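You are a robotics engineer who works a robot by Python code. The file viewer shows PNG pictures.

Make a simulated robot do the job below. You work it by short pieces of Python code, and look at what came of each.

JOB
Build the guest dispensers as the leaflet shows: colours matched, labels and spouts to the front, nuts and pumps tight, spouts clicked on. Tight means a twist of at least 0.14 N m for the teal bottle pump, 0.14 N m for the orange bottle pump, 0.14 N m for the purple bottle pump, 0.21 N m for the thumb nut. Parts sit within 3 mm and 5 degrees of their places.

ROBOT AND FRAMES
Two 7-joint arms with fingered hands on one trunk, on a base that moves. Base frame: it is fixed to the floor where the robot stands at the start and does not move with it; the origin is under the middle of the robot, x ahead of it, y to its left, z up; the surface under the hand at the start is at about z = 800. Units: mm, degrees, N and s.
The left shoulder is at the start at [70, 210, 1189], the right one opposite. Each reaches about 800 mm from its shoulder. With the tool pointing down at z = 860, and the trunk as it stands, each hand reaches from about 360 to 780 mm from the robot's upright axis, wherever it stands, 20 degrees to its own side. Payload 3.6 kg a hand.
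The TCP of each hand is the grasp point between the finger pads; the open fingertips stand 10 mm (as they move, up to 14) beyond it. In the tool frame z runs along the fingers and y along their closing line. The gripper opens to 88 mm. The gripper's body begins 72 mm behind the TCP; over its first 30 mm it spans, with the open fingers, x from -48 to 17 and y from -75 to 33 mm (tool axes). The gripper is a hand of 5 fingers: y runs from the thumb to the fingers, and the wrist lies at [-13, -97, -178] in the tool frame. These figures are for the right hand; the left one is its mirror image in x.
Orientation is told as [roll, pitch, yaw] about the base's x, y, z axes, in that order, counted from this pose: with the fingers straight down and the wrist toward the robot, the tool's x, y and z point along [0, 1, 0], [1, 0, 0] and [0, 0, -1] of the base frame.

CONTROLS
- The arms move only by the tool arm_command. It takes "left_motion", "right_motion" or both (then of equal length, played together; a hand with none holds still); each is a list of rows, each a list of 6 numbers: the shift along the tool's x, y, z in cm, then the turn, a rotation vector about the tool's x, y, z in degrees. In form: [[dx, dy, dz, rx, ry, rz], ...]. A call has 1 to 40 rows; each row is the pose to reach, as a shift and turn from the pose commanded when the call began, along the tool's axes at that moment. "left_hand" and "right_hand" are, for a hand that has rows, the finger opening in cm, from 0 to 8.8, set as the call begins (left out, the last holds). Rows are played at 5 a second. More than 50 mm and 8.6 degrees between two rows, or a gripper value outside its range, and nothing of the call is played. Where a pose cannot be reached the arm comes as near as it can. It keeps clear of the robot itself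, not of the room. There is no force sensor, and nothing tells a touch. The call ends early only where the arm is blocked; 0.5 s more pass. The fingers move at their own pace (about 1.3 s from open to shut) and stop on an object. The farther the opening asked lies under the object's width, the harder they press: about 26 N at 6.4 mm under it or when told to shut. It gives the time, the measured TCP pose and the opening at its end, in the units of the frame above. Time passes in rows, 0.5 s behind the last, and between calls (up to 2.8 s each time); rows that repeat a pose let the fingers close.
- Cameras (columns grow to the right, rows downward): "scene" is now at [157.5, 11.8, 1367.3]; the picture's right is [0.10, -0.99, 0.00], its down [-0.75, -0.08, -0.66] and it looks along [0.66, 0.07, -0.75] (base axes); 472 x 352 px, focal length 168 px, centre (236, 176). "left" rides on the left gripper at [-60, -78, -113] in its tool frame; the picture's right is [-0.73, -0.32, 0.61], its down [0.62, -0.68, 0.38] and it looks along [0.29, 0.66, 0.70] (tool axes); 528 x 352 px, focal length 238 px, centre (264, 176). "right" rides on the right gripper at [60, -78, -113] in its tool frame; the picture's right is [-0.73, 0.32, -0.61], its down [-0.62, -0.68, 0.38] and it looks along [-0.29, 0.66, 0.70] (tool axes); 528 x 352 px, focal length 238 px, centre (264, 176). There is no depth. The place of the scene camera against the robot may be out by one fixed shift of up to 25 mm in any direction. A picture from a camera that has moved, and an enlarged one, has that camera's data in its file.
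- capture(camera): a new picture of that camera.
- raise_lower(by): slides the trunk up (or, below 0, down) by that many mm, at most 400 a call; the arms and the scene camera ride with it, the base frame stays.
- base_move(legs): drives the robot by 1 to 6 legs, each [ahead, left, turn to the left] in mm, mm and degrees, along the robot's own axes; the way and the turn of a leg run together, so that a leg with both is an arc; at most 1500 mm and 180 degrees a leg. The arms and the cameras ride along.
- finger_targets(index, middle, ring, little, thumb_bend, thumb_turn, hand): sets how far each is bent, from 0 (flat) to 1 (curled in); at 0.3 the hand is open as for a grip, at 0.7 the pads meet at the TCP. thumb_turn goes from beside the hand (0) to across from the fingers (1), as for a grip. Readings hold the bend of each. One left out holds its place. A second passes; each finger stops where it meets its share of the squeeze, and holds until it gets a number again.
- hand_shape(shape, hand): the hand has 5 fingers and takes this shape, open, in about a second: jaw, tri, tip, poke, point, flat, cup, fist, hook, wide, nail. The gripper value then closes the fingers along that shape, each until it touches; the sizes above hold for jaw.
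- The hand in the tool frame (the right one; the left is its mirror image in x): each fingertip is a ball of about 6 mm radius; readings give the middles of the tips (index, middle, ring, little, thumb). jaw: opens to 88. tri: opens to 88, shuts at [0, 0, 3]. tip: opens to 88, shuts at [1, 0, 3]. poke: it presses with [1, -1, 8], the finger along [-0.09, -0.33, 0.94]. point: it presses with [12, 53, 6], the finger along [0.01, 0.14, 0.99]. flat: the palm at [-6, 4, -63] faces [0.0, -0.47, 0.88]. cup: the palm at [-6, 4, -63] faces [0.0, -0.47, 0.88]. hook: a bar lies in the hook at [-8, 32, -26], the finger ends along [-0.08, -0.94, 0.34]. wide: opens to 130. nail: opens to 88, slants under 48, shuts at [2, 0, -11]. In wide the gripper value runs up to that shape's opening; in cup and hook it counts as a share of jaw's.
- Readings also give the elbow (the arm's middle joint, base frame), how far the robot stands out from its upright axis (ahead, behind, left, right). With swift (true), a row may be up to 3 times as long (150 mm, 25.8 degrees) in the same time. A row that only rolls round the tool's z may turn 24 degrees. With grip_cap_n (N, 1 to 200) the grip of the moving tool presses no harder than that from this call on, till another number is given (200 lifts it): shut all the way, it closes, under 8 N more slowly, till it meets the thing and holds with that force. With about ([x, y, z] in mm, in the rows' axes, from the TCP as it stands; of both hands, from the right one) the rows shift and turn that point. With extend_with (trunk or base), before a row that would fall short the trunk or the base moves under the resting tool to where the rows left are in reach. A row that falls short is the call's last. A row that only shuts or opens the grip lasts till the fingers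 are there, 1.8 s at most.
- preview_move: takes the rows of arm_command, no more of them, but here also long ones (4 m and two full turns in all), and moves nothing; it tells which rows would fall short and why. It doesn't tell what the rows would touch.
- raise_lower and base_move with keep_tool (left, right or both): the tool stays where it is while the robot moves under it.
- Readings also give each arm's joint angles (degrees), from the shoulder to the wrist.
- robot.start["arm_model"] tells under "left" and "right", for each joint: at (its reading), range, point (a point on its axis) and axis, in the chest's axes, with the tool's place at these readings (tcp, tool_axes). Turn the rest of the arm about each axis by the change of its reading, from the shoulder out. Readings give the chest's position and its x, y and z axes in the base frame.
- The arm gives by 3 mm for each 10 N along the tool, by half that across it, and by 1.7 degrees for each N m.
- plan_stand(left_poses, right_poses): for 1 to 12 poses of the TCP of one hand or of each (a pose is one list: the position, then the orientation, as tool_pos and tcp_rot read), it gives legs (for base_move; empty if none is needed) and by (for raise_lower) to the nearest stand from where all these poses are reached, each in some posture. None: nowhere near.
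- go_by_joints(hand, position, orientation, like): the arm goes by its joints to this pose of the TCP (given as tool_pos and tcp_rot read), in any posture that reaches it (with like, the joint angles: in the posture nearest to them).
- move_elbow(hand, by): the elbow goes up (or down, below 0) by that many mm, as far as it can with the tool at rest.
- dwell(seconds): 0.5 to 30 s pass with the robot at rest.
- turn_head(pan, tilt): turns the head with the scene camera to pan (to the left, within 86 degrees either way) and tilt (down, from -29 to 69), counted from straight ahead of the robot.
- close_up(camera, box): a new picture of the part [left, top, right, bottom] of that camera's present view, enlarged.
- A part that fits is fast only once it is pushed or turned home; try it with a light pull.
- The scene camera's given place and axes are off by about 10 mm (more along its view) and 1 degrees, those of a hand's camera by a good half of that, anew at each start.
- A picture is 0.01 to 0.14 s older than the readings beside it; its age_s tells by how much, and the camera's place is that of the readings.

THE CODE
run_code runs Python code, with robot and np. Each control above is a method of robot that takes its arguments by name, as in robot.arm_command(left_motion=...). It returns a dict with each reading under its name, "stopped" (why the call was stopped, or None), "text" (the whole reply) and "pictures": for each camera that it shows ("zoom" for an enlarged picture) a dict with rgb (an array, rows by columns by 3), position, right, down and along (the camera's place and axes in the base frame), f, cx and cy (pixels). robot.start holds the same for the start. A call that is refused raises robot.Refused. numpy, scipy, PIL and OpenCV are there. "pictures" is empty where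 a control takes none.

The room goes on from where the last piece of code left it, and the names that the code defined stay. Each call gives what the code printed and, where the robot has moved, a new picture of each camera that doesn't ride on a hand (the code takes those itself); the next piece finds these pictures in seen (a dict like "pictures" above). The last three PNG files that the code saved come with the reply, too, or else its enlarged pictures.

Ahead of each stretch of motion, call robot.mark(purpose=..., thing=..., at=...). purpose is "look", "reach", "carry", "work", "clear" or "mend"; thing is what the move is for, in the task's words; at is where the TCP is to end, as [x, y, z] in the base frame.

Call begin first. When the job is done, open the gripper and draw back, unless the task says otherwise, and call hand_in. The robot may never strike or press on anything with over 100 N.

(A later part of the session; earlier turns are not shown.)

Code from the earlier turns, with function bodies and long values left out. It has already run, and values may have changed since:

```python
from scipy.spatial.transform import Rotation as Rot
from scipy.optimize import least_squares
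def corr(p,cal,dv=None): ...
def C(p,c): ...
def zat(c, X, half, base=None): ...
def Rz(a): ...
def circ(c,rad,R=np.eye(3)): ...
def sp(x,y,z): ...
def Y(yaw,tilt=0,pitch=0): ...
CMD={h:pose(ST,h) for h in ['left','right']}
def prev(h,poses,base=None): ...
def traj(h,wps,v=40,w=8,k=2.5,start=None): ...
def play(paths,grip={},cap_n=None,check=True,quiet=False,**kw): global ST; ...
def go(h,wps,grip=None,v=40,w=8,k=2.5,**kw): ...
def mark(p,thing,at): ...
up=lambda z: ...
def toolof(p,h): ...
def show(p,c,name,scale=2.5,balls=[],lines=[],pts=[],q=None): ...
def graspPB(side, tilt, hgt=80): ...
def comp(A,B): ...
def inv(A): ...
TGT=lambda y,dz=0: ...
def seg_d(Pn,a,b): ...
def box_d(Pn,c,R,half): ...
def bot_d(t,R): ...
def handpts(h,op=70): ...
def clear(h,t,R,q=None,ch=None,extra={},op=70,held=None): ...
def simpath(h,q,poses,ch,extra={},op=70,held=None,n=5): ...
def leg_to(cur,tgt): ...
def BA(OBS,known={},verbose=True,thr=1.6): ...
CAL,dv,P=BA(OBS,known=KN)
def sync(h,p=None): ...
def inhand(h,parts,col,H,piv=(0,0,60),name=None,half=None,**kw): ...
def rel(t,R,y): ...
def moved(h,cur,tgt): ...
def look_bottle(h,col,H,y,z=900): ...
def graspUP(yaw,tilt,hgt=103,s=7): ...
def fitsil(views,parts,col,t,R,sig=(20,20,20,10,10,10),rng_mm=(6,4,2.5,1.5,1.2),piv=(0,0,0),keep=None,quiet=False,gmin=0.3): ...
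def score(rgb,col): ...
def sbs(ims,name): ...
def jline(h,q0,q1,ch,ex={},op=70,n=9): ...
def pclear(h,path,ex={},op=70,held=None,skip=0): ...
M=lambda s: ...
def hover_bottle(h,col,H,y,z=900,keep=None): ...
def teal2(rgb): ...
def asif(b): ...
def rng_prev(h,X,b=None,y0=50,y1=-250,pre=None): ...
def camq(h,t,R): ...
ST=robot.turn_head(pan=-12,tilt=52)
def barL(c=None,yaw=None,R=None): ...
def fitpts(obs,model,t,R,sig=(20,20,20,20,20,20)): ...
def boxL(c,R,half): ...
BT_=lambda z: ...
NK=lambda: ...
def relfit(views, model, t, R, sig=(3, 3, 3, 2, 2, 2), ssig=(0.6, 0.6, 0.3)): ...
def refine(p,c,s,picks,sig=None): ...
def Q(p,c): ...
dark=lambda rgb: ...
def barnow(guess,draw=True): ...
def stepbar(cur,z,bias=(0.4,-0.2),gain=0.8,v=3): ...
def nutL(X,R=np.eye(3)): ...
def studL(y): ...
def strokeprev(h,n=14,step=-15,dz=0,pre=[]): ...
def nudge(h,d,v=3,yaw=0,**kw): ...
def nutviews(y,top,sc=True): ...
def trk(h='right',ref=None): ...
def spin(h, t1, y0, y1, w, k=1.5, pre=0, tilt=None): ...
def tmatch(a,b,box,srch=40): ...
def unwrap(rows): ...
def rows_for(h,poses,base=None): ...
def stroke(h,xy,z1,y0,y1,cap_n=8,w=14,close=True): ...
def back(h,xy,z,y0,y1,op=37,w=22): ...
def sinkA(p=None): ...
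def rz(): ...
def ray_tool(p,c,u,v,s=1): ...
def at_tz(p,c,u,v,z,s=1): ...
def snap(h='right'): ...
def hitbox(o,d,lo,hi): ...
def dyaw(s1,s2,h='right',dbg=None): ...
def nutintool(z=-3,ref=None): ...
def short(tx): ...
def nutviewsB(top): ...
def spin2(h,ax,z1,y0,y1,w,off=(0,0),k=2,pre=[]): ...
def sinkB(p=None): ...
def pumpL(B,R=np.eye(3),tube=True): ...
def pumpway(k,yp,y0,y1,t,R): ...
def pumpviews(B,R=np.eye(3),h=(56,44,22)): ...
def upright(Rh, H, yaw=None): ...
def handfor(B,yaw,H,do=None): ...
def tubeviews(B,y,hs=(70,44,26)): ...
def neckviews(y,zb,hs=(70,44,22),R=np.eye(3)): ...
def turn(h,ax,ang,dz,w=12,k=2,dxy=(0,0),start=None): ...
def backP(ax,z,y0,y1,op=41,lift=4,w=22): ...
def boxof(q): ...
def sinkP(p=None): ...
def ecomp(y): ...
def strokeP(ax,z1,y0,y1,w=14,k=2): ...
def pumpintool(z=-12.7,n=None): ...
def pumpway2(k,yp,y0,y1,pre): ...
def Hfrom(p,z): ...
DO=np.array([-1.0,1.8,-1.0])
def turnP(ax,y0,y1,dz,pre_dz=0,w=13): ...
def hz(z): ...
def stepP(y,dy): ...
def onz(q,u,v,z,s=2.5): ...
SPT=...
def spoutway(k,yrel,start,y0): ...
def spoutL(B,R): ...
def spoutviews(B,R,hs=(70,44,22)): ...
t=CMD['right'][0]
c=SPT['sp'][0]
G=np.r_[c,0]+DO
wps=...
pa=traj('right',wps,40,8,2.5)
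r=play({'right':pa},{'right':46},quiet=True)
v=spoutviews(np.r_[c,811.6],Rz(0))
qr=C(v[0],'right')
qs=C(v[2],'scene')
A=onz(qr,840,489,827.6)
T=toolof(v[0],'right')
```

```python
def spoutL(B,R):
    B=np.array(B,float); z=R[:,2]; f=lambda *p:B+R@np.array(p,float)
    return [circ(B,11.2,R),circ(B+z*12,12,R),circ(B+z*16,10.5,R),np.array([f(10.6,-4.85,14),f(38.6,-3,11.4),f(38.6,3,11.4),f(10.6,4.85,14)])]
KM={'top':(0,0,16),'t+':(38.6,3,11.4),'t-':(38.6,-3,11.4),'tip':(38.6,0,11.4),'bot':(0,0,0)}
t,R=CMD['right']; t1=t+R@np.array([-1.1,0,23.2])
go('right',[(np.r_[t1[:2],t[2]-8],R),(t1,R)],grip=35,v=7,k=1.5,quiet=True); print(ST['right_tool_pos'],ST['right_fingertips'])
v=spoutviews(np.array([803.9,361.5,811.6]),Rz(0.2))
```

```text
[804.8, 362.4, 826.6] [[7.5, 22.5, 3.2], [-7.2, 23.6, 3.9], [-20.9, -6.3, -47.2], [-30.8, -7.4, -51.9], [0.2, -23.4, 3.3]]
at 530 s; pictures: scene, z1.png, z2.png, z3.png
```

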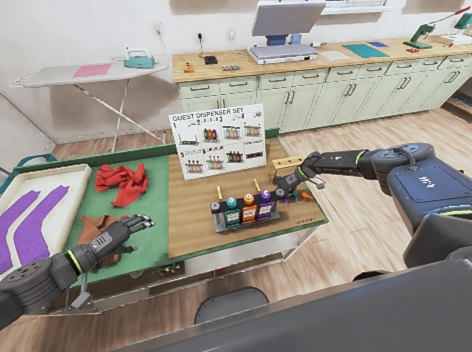

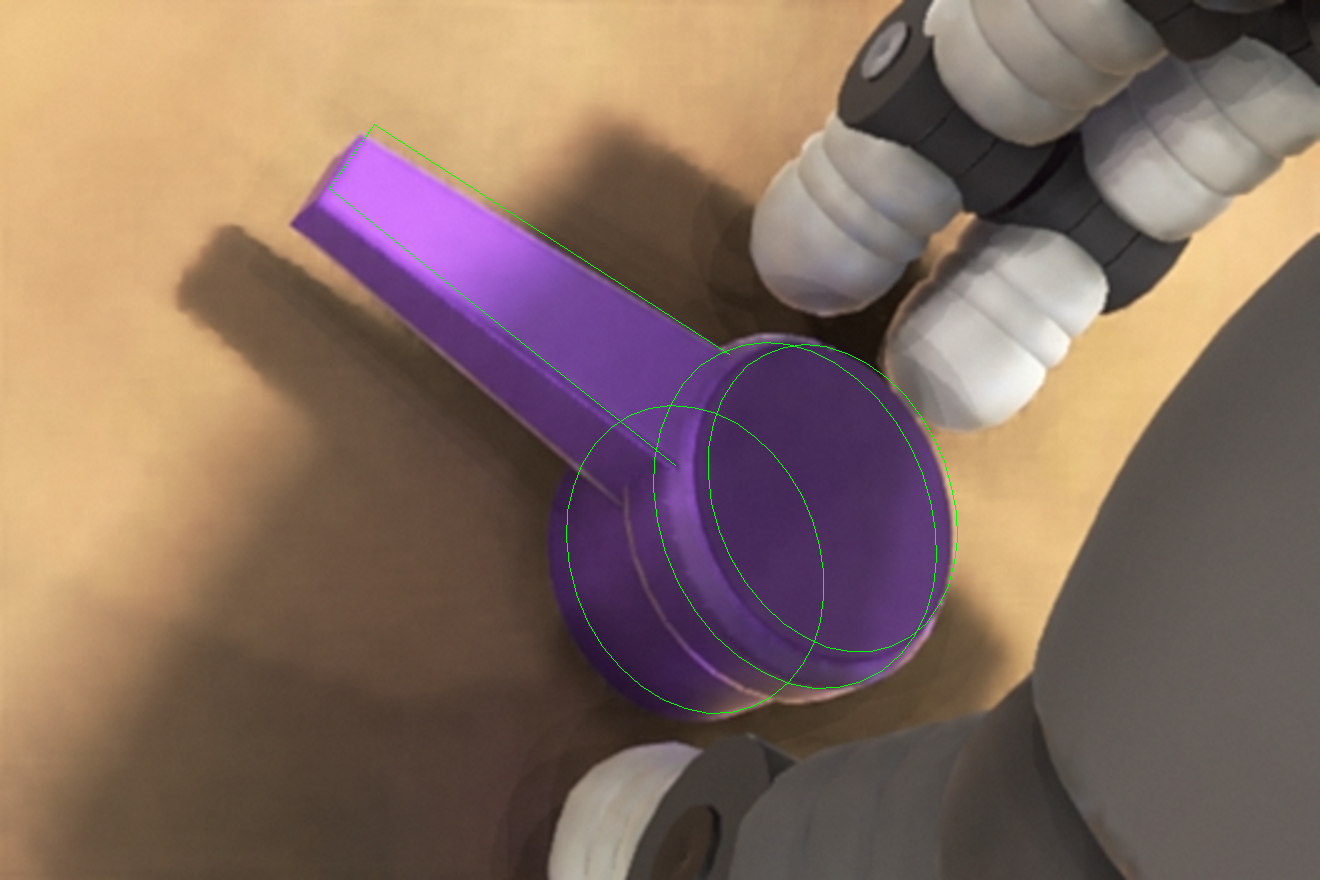

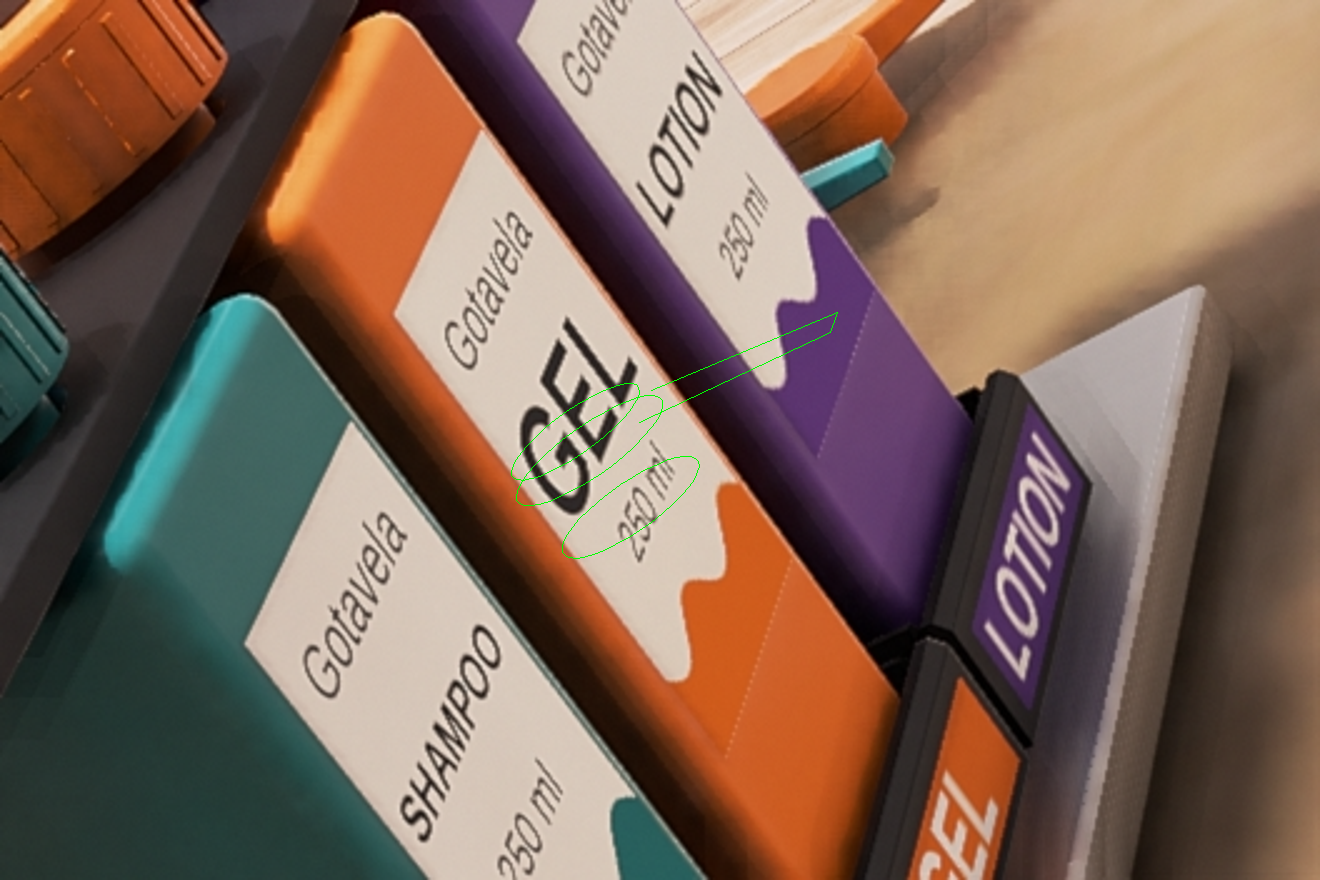

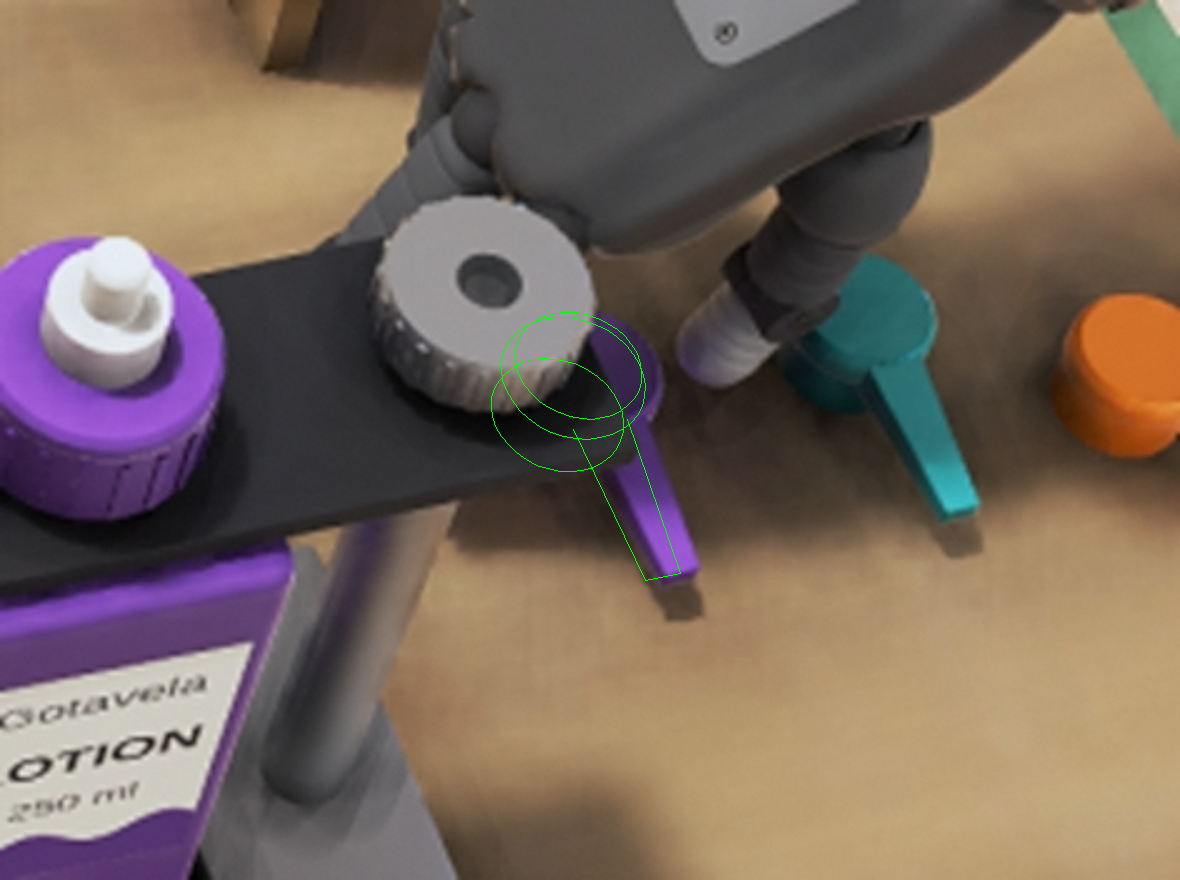

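```python
t,R=CMD['right']
play({'right':[(t-up(0.6),R)]*3},{'right':0},cap_n=8,quiet=True); print(ST['right_gripper_width'],ST['right_fingertips'])
mark('carry','purple spout',sp(0,62,995))
go('right',[(t+up(15),R)],v=7,k=1.5,quiet=True); print(ST['right_tool_pos'],ST['right_gripper_width'],ST['right_fingertips'])
KBOX=boxof(v[0]); 
print(v[0]['cx'],v[0]['cy'],v[0]['f'])
a=zat('right',np.array([813.9,361.5,834.6]),70); show(a,'right','z1.png',lines=spoutL([803.9,361.5,827.2],Rz(0.2)))
c=zat('scene',np.array([813.9,361.5,834.6]),22); show(c,'scene','z2.png',lines=spoutL([803.9,361.5,827.2],Rz(0.2)))
```

```text
15.7 [[6.2, 15.2, 3.5], [-7.7, 12.3, 2.0], [-20.8, -5.2, -53.0], [-29.3, -5.5, -57.7], [-0.1, -14.0, 1.7]]
[803.4, 364.0, 840.5] 15.3 [[6.2, 15.2, 3.5], [-8.1, 10.7, 3.3], [-20.7, -4.0, -55.3], [-31.0, -4.5, -58.9], [-0.1, -14.0, 1.7]]
323.9 63.7 891.6
at 533 s; pictures: scene, z1.png, z2.png
```

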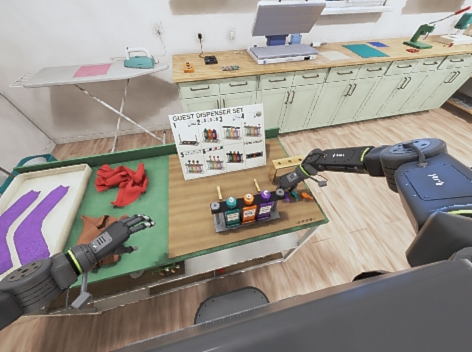

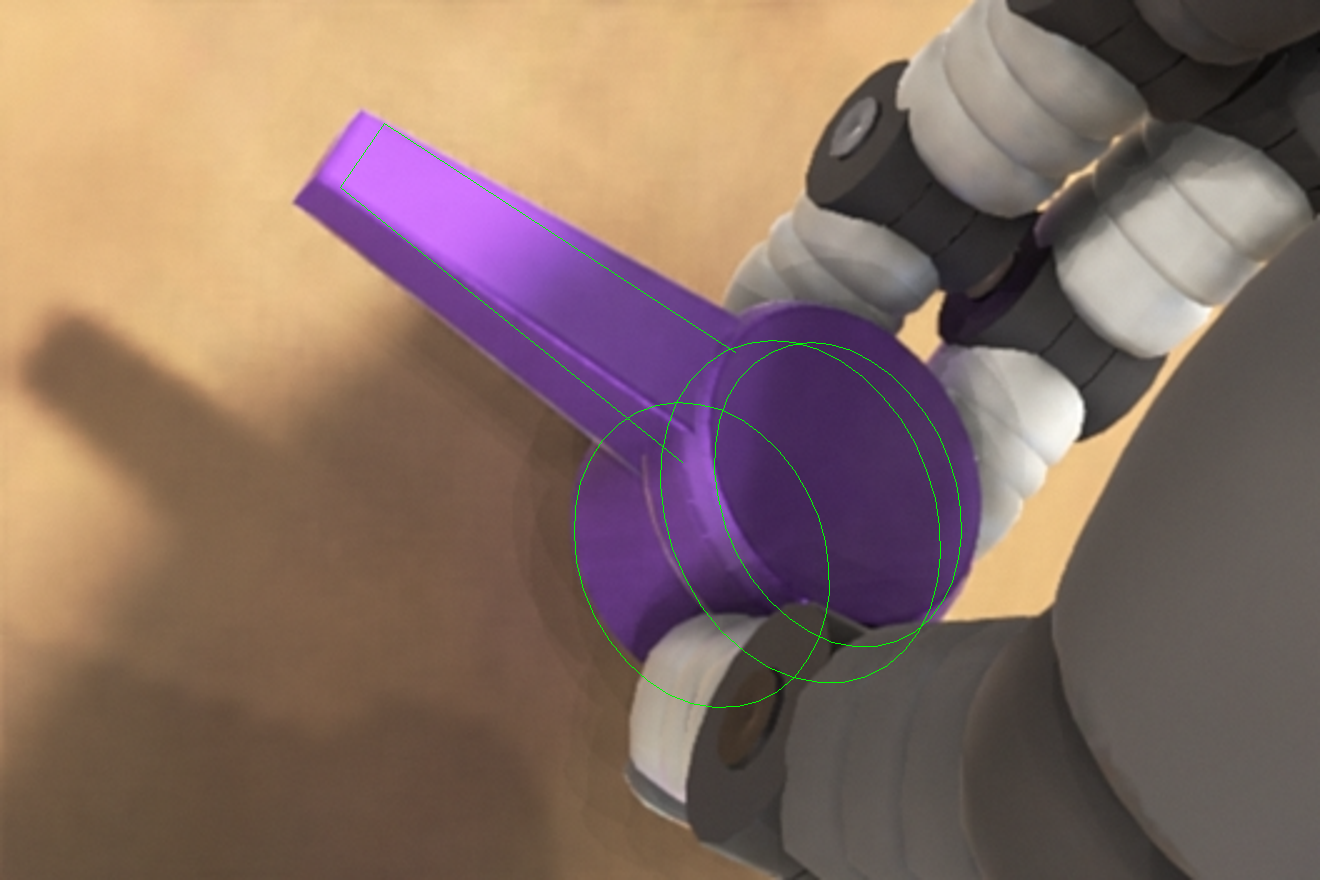

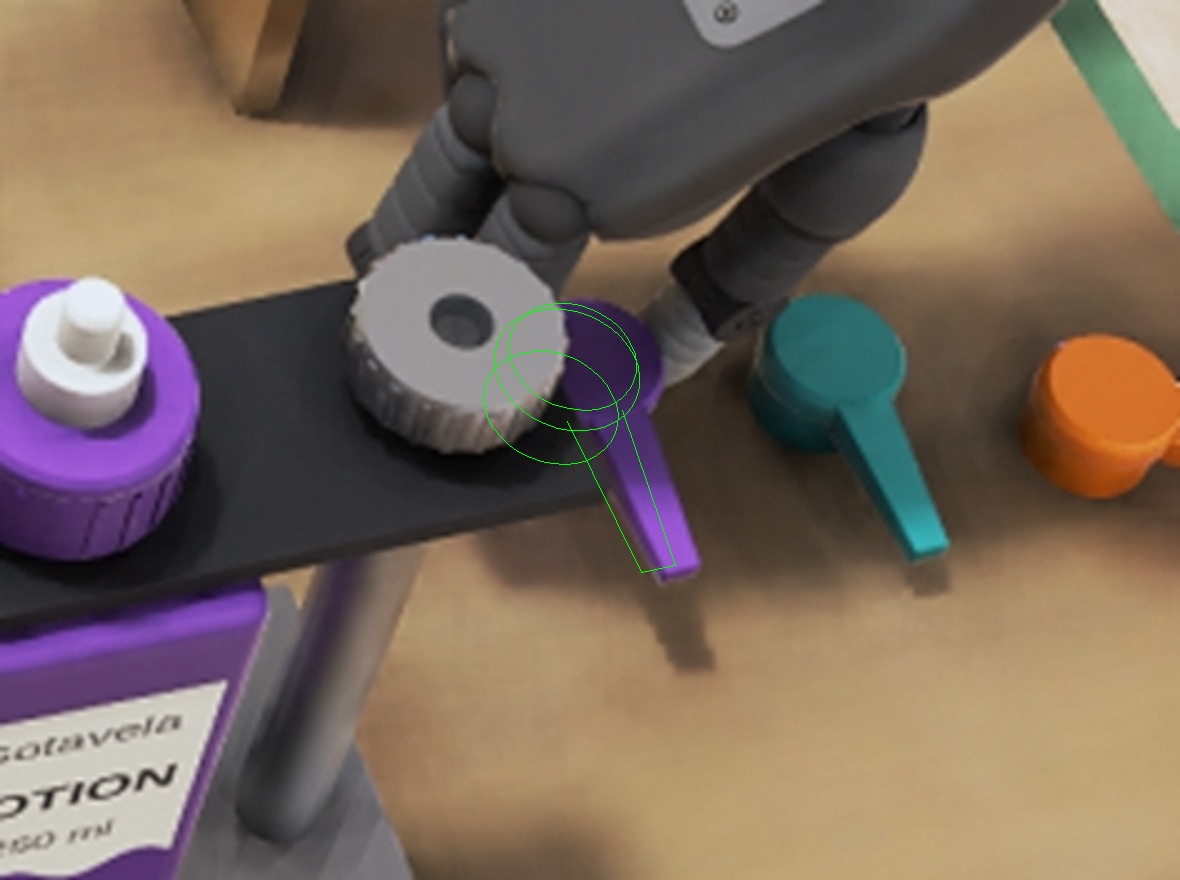

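```python
t,R=CMD['right']; N=sp(0,62,0); Gp=N+DO
wps=[(np.r_[t[:2],900],R,30),(np.r_[t[:2],985],R),(np.array([822,330,1028.]),Y(-89.5)),(Gp+up(1028)+[-4,8,0],Y(-88.4),30),(Gp+up(1011),Y(-88.4),10)]
pa=traj('right',wps,40,8,2.5); print(len(pa),short(prev('right',pa+[(Gp+up(985),Y(-88.4))])))
r=play({'right':pa},quiet=True); print(r['stopped'],ST['right_tool_pos'],ST['right_tcp_rot'],ST['right_gripper_width'],ST['right_fingertips'])
def stemviews(y,B,R,hs=(70,44,22),zb=953.5):
    L=spoutL(B,R)+pumpL(sp(0,y,zb),tube=False)[3:]; X=(np.array(B)+R@[12,0,8]+sp(6,y,985))/2
    a=zat('right',X,hs[0]); b=zat('left',X,hs[1]); c=zat('scene',X,hs[2])
    show(a,'right','z1.png',lines=L);show(b,'left','z2.png',lines=L);show(c,'scene','z3.png',lines=L); return a,b,c
v=stemviews(62,N+up(1000),Rz(1.65))
```

```text
14 ok
None [862.6, 236.4, 1013.1] [0.0, 0.2, -88.4] 15.3 [[7.0, 13.7, 3.3], [-6.7, 11.6, 3.3], [-20.7, -4.0, -55.3], [-31.0, -4.5, -58.9], [-0.1, -14.0, 1.7]]
at 536 s; pictures: scene, z1.png, z2.png, z3.png
```

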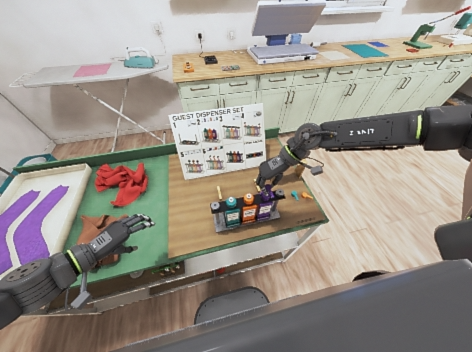

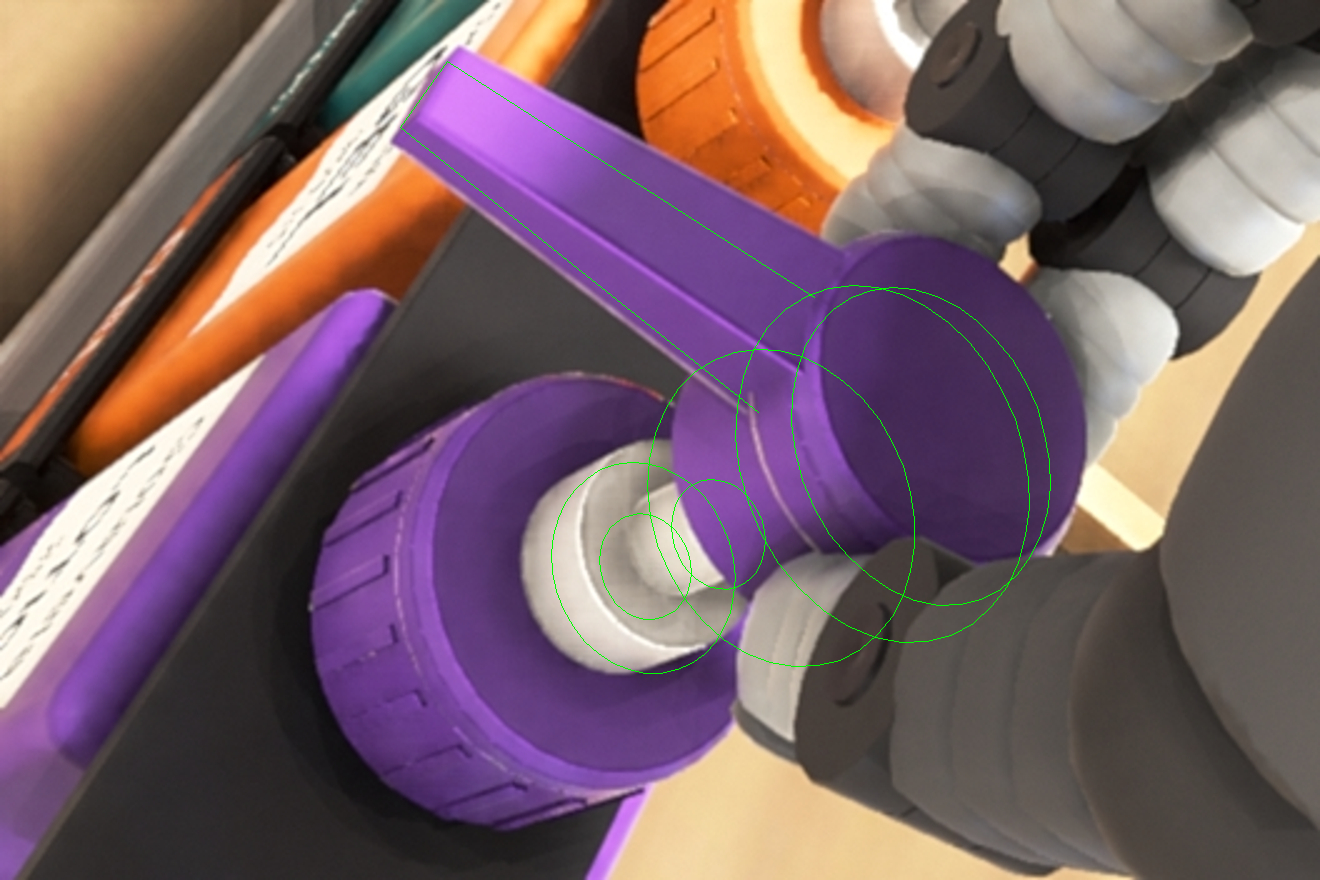

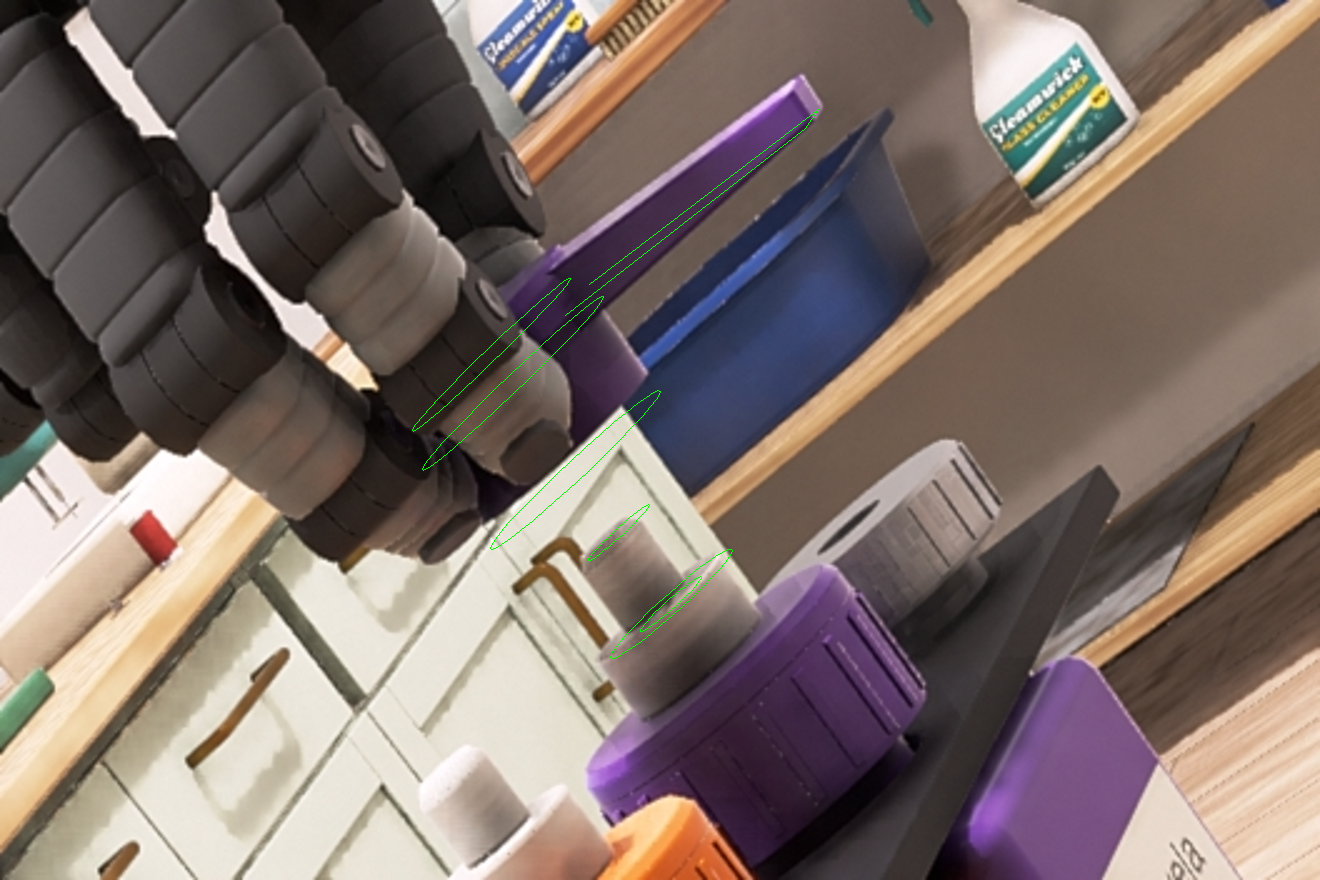

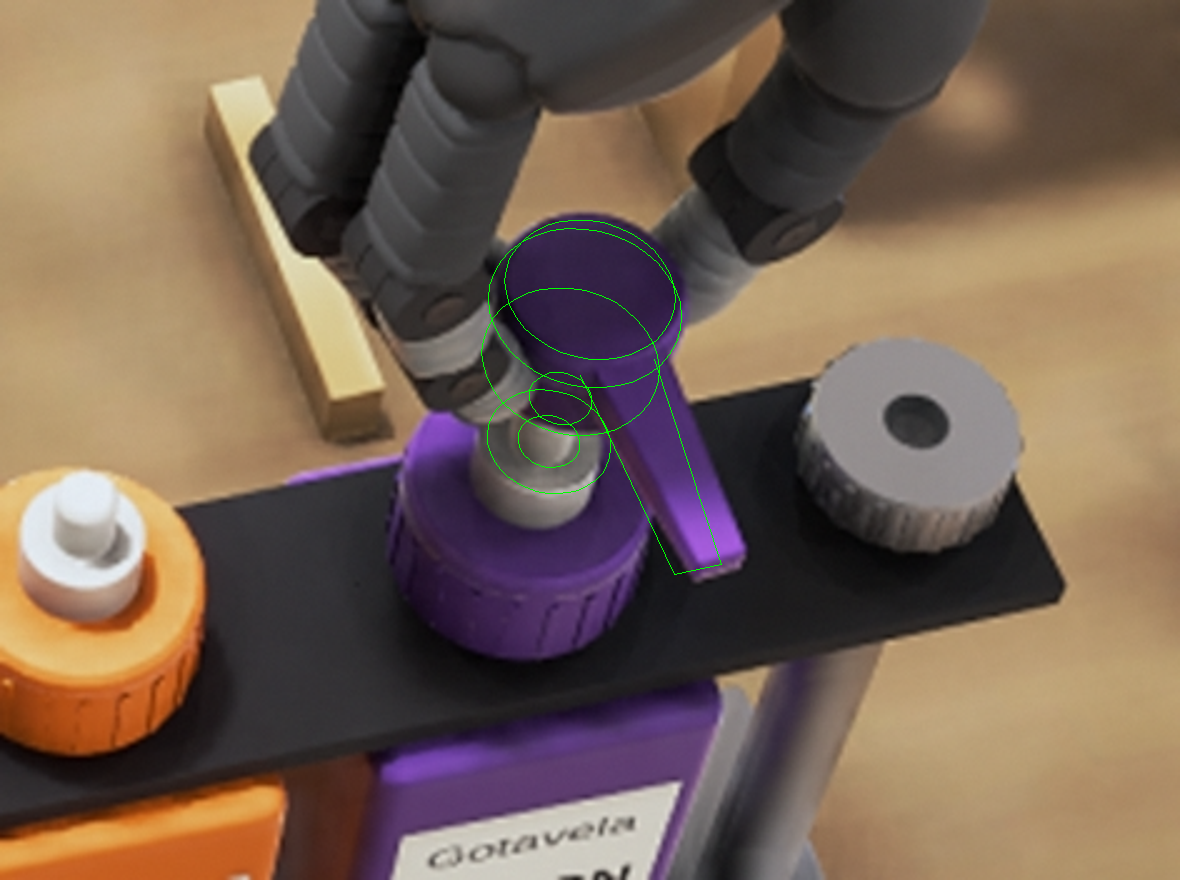

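```python
X=N+np.array([6,0,1000])
b2=zat('left',X,30); show(b2,'left','z1.png')
c2=zat('scene',X+[4,0,0],14); show(c2,'scene','z2.png')
show(v[0],'right','z3.png')
```

```text
at 536 s; pictures: z1.png, z2.png, z3.png
```

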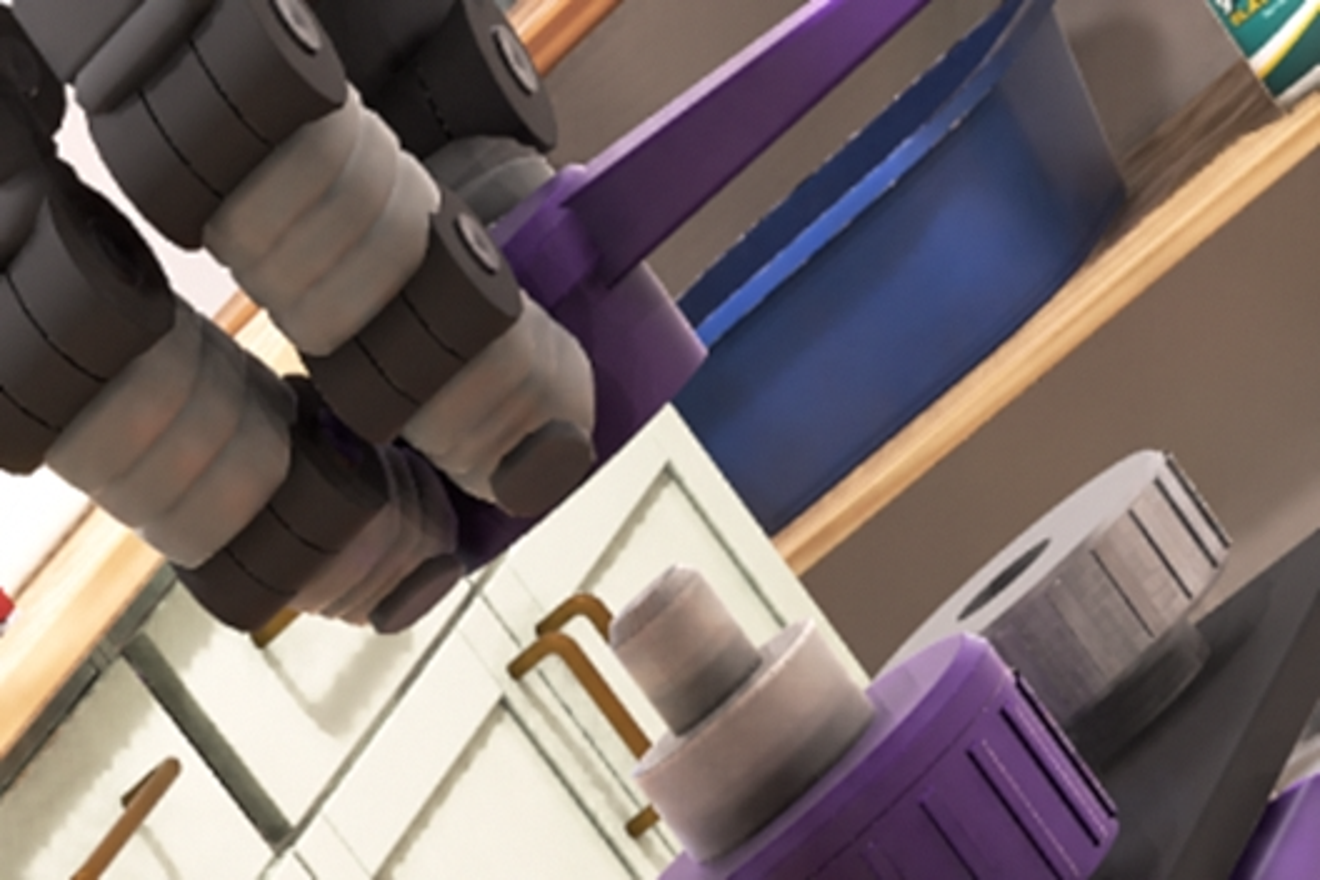

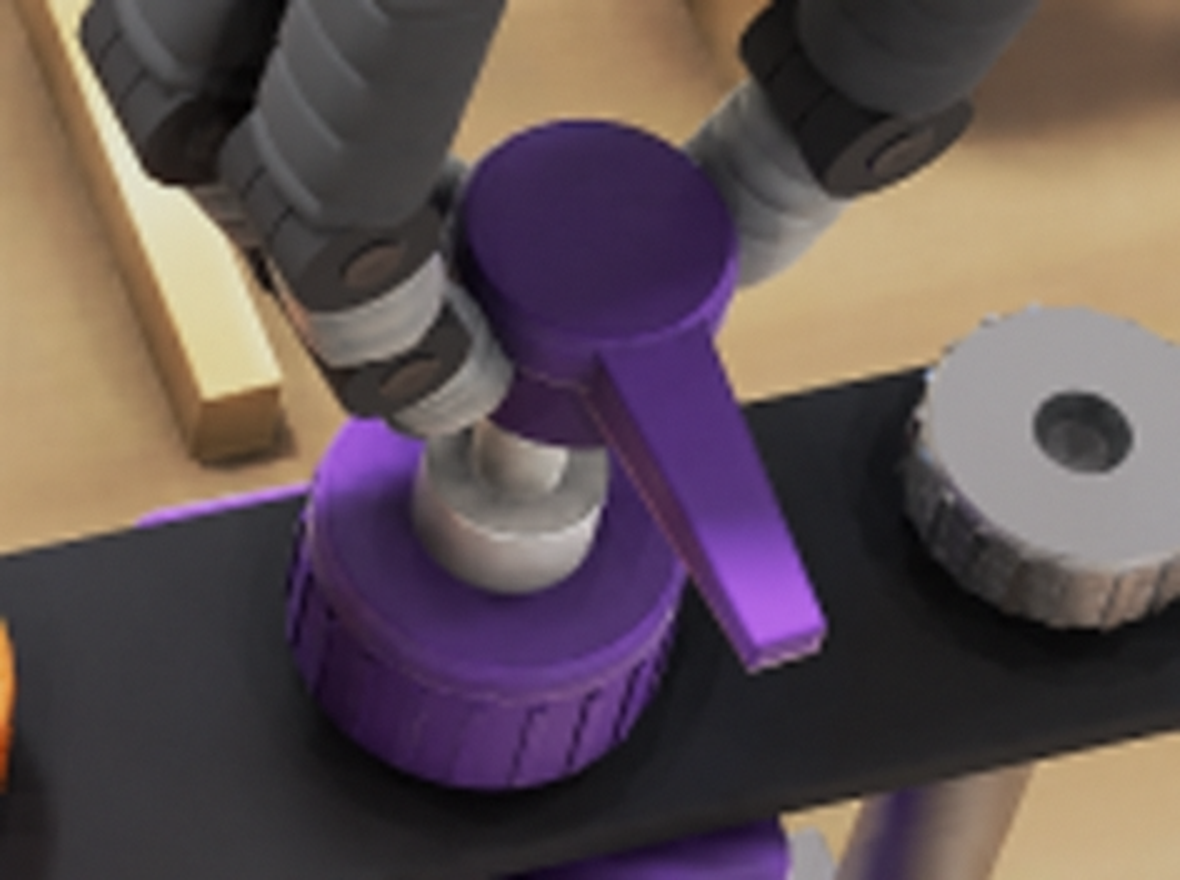

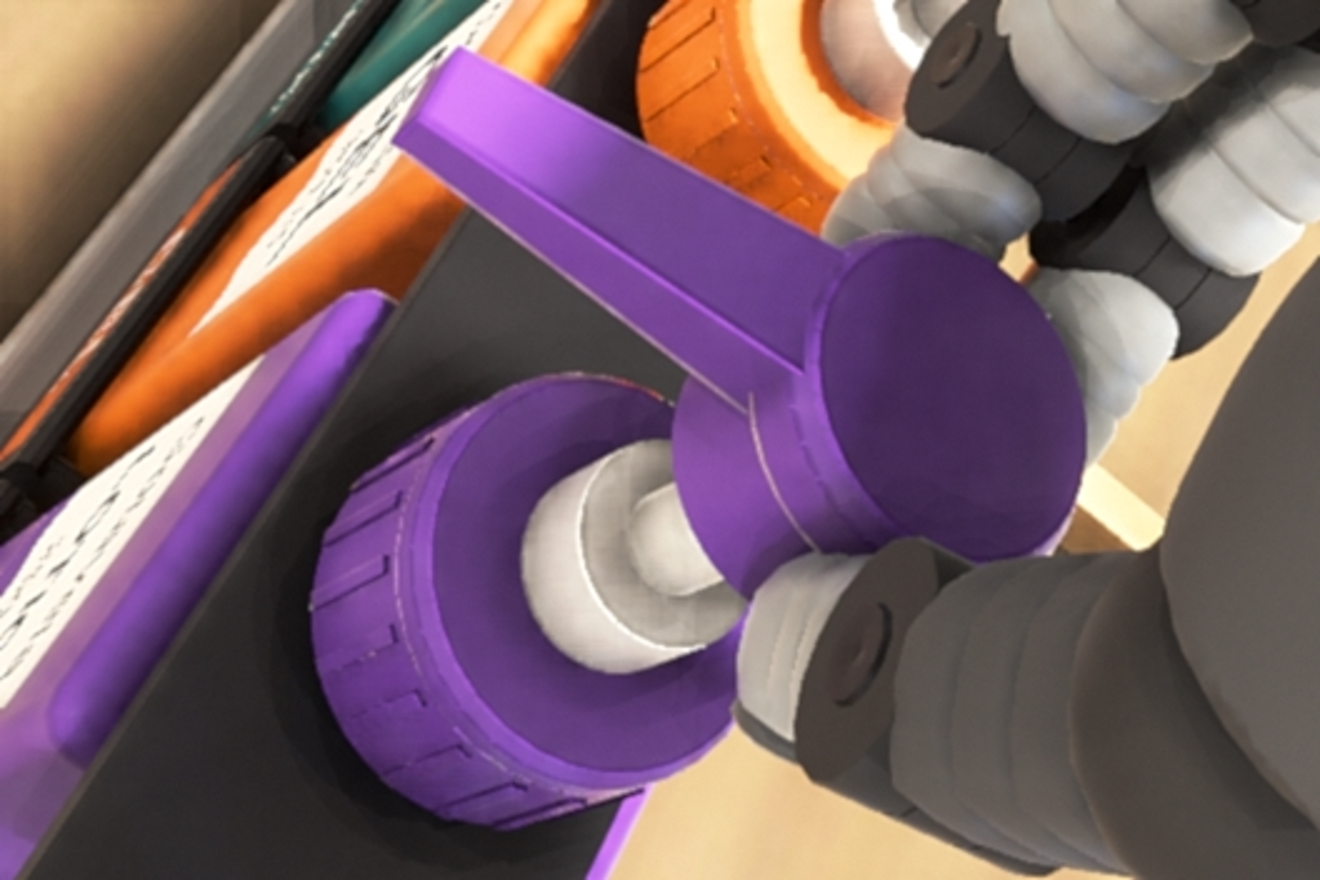

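```python
KS=dict(H=16,rt=10.5,rb=11.2,L=38.6,tz=11.4,w=3.0); KSS=dict(H=.4,rt=.4,rb=.4,L=.4,tz=.5,w=.3)
def kfit(views,B,R,y,sig=(4,4,4,5,5,5),psig=(1,1,0.5),draw=True):
    # views: (picture, camera, {feature: picks}); features: top,bot (circles), t+,t-,tip,topc,botc (points), boss,sbase (pump circles), bossc,stemc (pump points)
    cams=sorted({w[1] for w in views}); names=list(KS); th=np.linspace(0,2*np.pi,241); U=np.c_[np.cos(th),np.sin(th),0*th]; Pn=sp(0,y,953.5)
    def un(x):
        S={k:KS[k]+x[9+i] for i,k in enumerate(names)}; return np.array(B,float)+x[:3],Rot.from_rotvec(np.radians(x[3:6])).as_matrix()@R,Pn+x[6:9],S
    def pj(q,X):
        d=np.atleast_2d(X)-q['position']; z=d@q['along']; return np.c_[d@q['right']/z*q['f']+q['cx'],d@q['down']/z*q['f']+q['cy']]*2.5
    def feats(x):
        b,Rm,p,S=un(x); f=lambda X:b+np.atleast_2d(X)@Rm.T
        return {'top':f(U*S['rt']+up(S['H'])),'bot':f(U*S['rb']),'t+':f([S['L'],S['w'],S['tz']]),'t-':f([S['L'],-S['w'],S['tz']]),'tip':f([S['L'],0,S['tz']]),'topc':f(up(S['H'])),'botc':f(up(0)),
          'boss':p+U*7.8+up(27.6),'sbase':p+U*4+up(27.6),'bossc':(p+up(27.6))[None],'stemc':(p+up(37.8))[None],'ctop':p+U*14.6+up(18.2)}
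    def res(x):
        F=feats(x); out=[]
        for p,c,pk in views:
            i=15+6*cams.index(c); q=corr(p,CAL[c],x[i:i+6]); s=q['f']*2.5/np.linalg.norm(np.array(B)-q['position'])*(0.17 if c=='right' else 0.25)
            for k,uv in pk.items():
                c2=pj(q,F[k]); uv=np.atleast_2d(np.array(uv,float))
                if len(c2)==1: out.append((c2[0]-uv[0])/s)
                else:
                    j=np.linalg.norm(c2[None,:-1]-uv[:,None],axis=2).argmin(1); tg=c2[(j+1)%240]-c2[(j-1)%240]; tg/=np.linalg.norm(tg,axis=1)[:,None]; e=uv-c2[j]
                    out.append((e[:,0]*tg[:,1]-e[:,1]*tg[:,0])/s/1.4)
        for i,c in enumerate(cams): out.append(x[15+6*i:21+6*i]/([.6]*3+[.08]*3 if c=='scene' else [.9]*3+[.15]*3))
        return np.concatenate(out+[x[:6]/np.array(sig),x[6:9]/np.array(psig),x[9:15]/np.array([KSS[k] for k in names])])
    s=least_squares(res,np.zeros(15+6*len(cams)),loss='soft_l1',diff_step=None,x_scale=1); b,Rm,p,S=un(s.x); cv=np.linalg.inv(s.jac.T@s.jac)
    A=np.zeros((3,len(s.x))); A[:,:3]=np.eye(3); A[:,6:9]=-np.eye(3)
    d=b-(p+up(27.6)); e=Rot.from_matrix(Rm).as_euler('xyz',degrees=True)
    print('max res %.1f'%np.abs(s.fun).max(),'| spout bottom - boss top',d.round(2).tolist(),'sd',np.sqrt(np.diag(A@cv@A.T)).round(2).tolist(),'| rpy',e.round(1).tolist(),'sd',np.sqrt(np.diag(cv))[3:6].round(1).tolist(),'| pump shift',s.x[6:9].round(1).tolist(),{k:round(float(v),2) for k,v in S.items()})
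    if draw:
        F=feats(s.x)
        for n_,(pp,c,pk) in enumerate(views[:3]):
            i=15+6*cams.index(c); show(pp,c,'z%d.png'%(n_+1),lines=[F[k] for k in ('top','bot','boss','sbase')]+[np.r_[F['t+'],F['t-']]],q=corr(pp,CAL[c],s.x[i:i+6]))
    return d,Rm,b,S
views=[(v[0],'right',{'top':[(820,350),(835,285),(870,243),(905,237),(960,250),(1020,290),(1065,355),(1086,440),(1075,505),(1040,552),(900,525),(850,455),(826,400)],'bot':[(688,378),(674,415),(672,460),(683,510),(710,560),(745,597)],'t-':(461,47),'t+':(415,116),
   'boss':[(583,520),(590,480),(620,447),(590,585),(625,630),(670,647),(705,645),(660,440)],'sbase':[(631,540),(645,580),(680,596),(637,505)]}),
 (b2,'left',{'botc':(586,463),'bot':[(668,405),(600,465),(530,528),(490,560)],'stemc':(647,591),'bossc':(722,698)}),
 (c2,'scene',{'top':[(470,215),(500,155),(580,120),(660,142),(715,195),(731,250),(700,310),(630,339),(560,330),(495,285)],'t-':(757,648),'t+':(822,626),'bot':[(500,420),(550,443),(595,445)],'boss':[(425,460),(450,505),(520,532),(585,515),(608,465)],'sbase':[(478,470),(520,494),(565,475)]}),
 (v[1],'left',{'tip':(799,77)})]
d,Rm,b,S=kfit(views,N+up(1003),Rz(2),62)
```

```text
max res 3.0 | spout bottom - boss top [1.62, 1.36, 21.11] sd [0.21, 0.27, 0.24] | rpy [2.5, 0.3, 5.7] sd [0.8, 0.7, 0.3] | pump shift [-0.3, -1.2, 0.3] {'H': 16.44, 'rt': 10.73, 'rb': 10.94, 'L': 37.91, 'tz': 12.03, 'w': 2.97}
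at 536 s; pictures: z1.png, z2.png, z3.png
```

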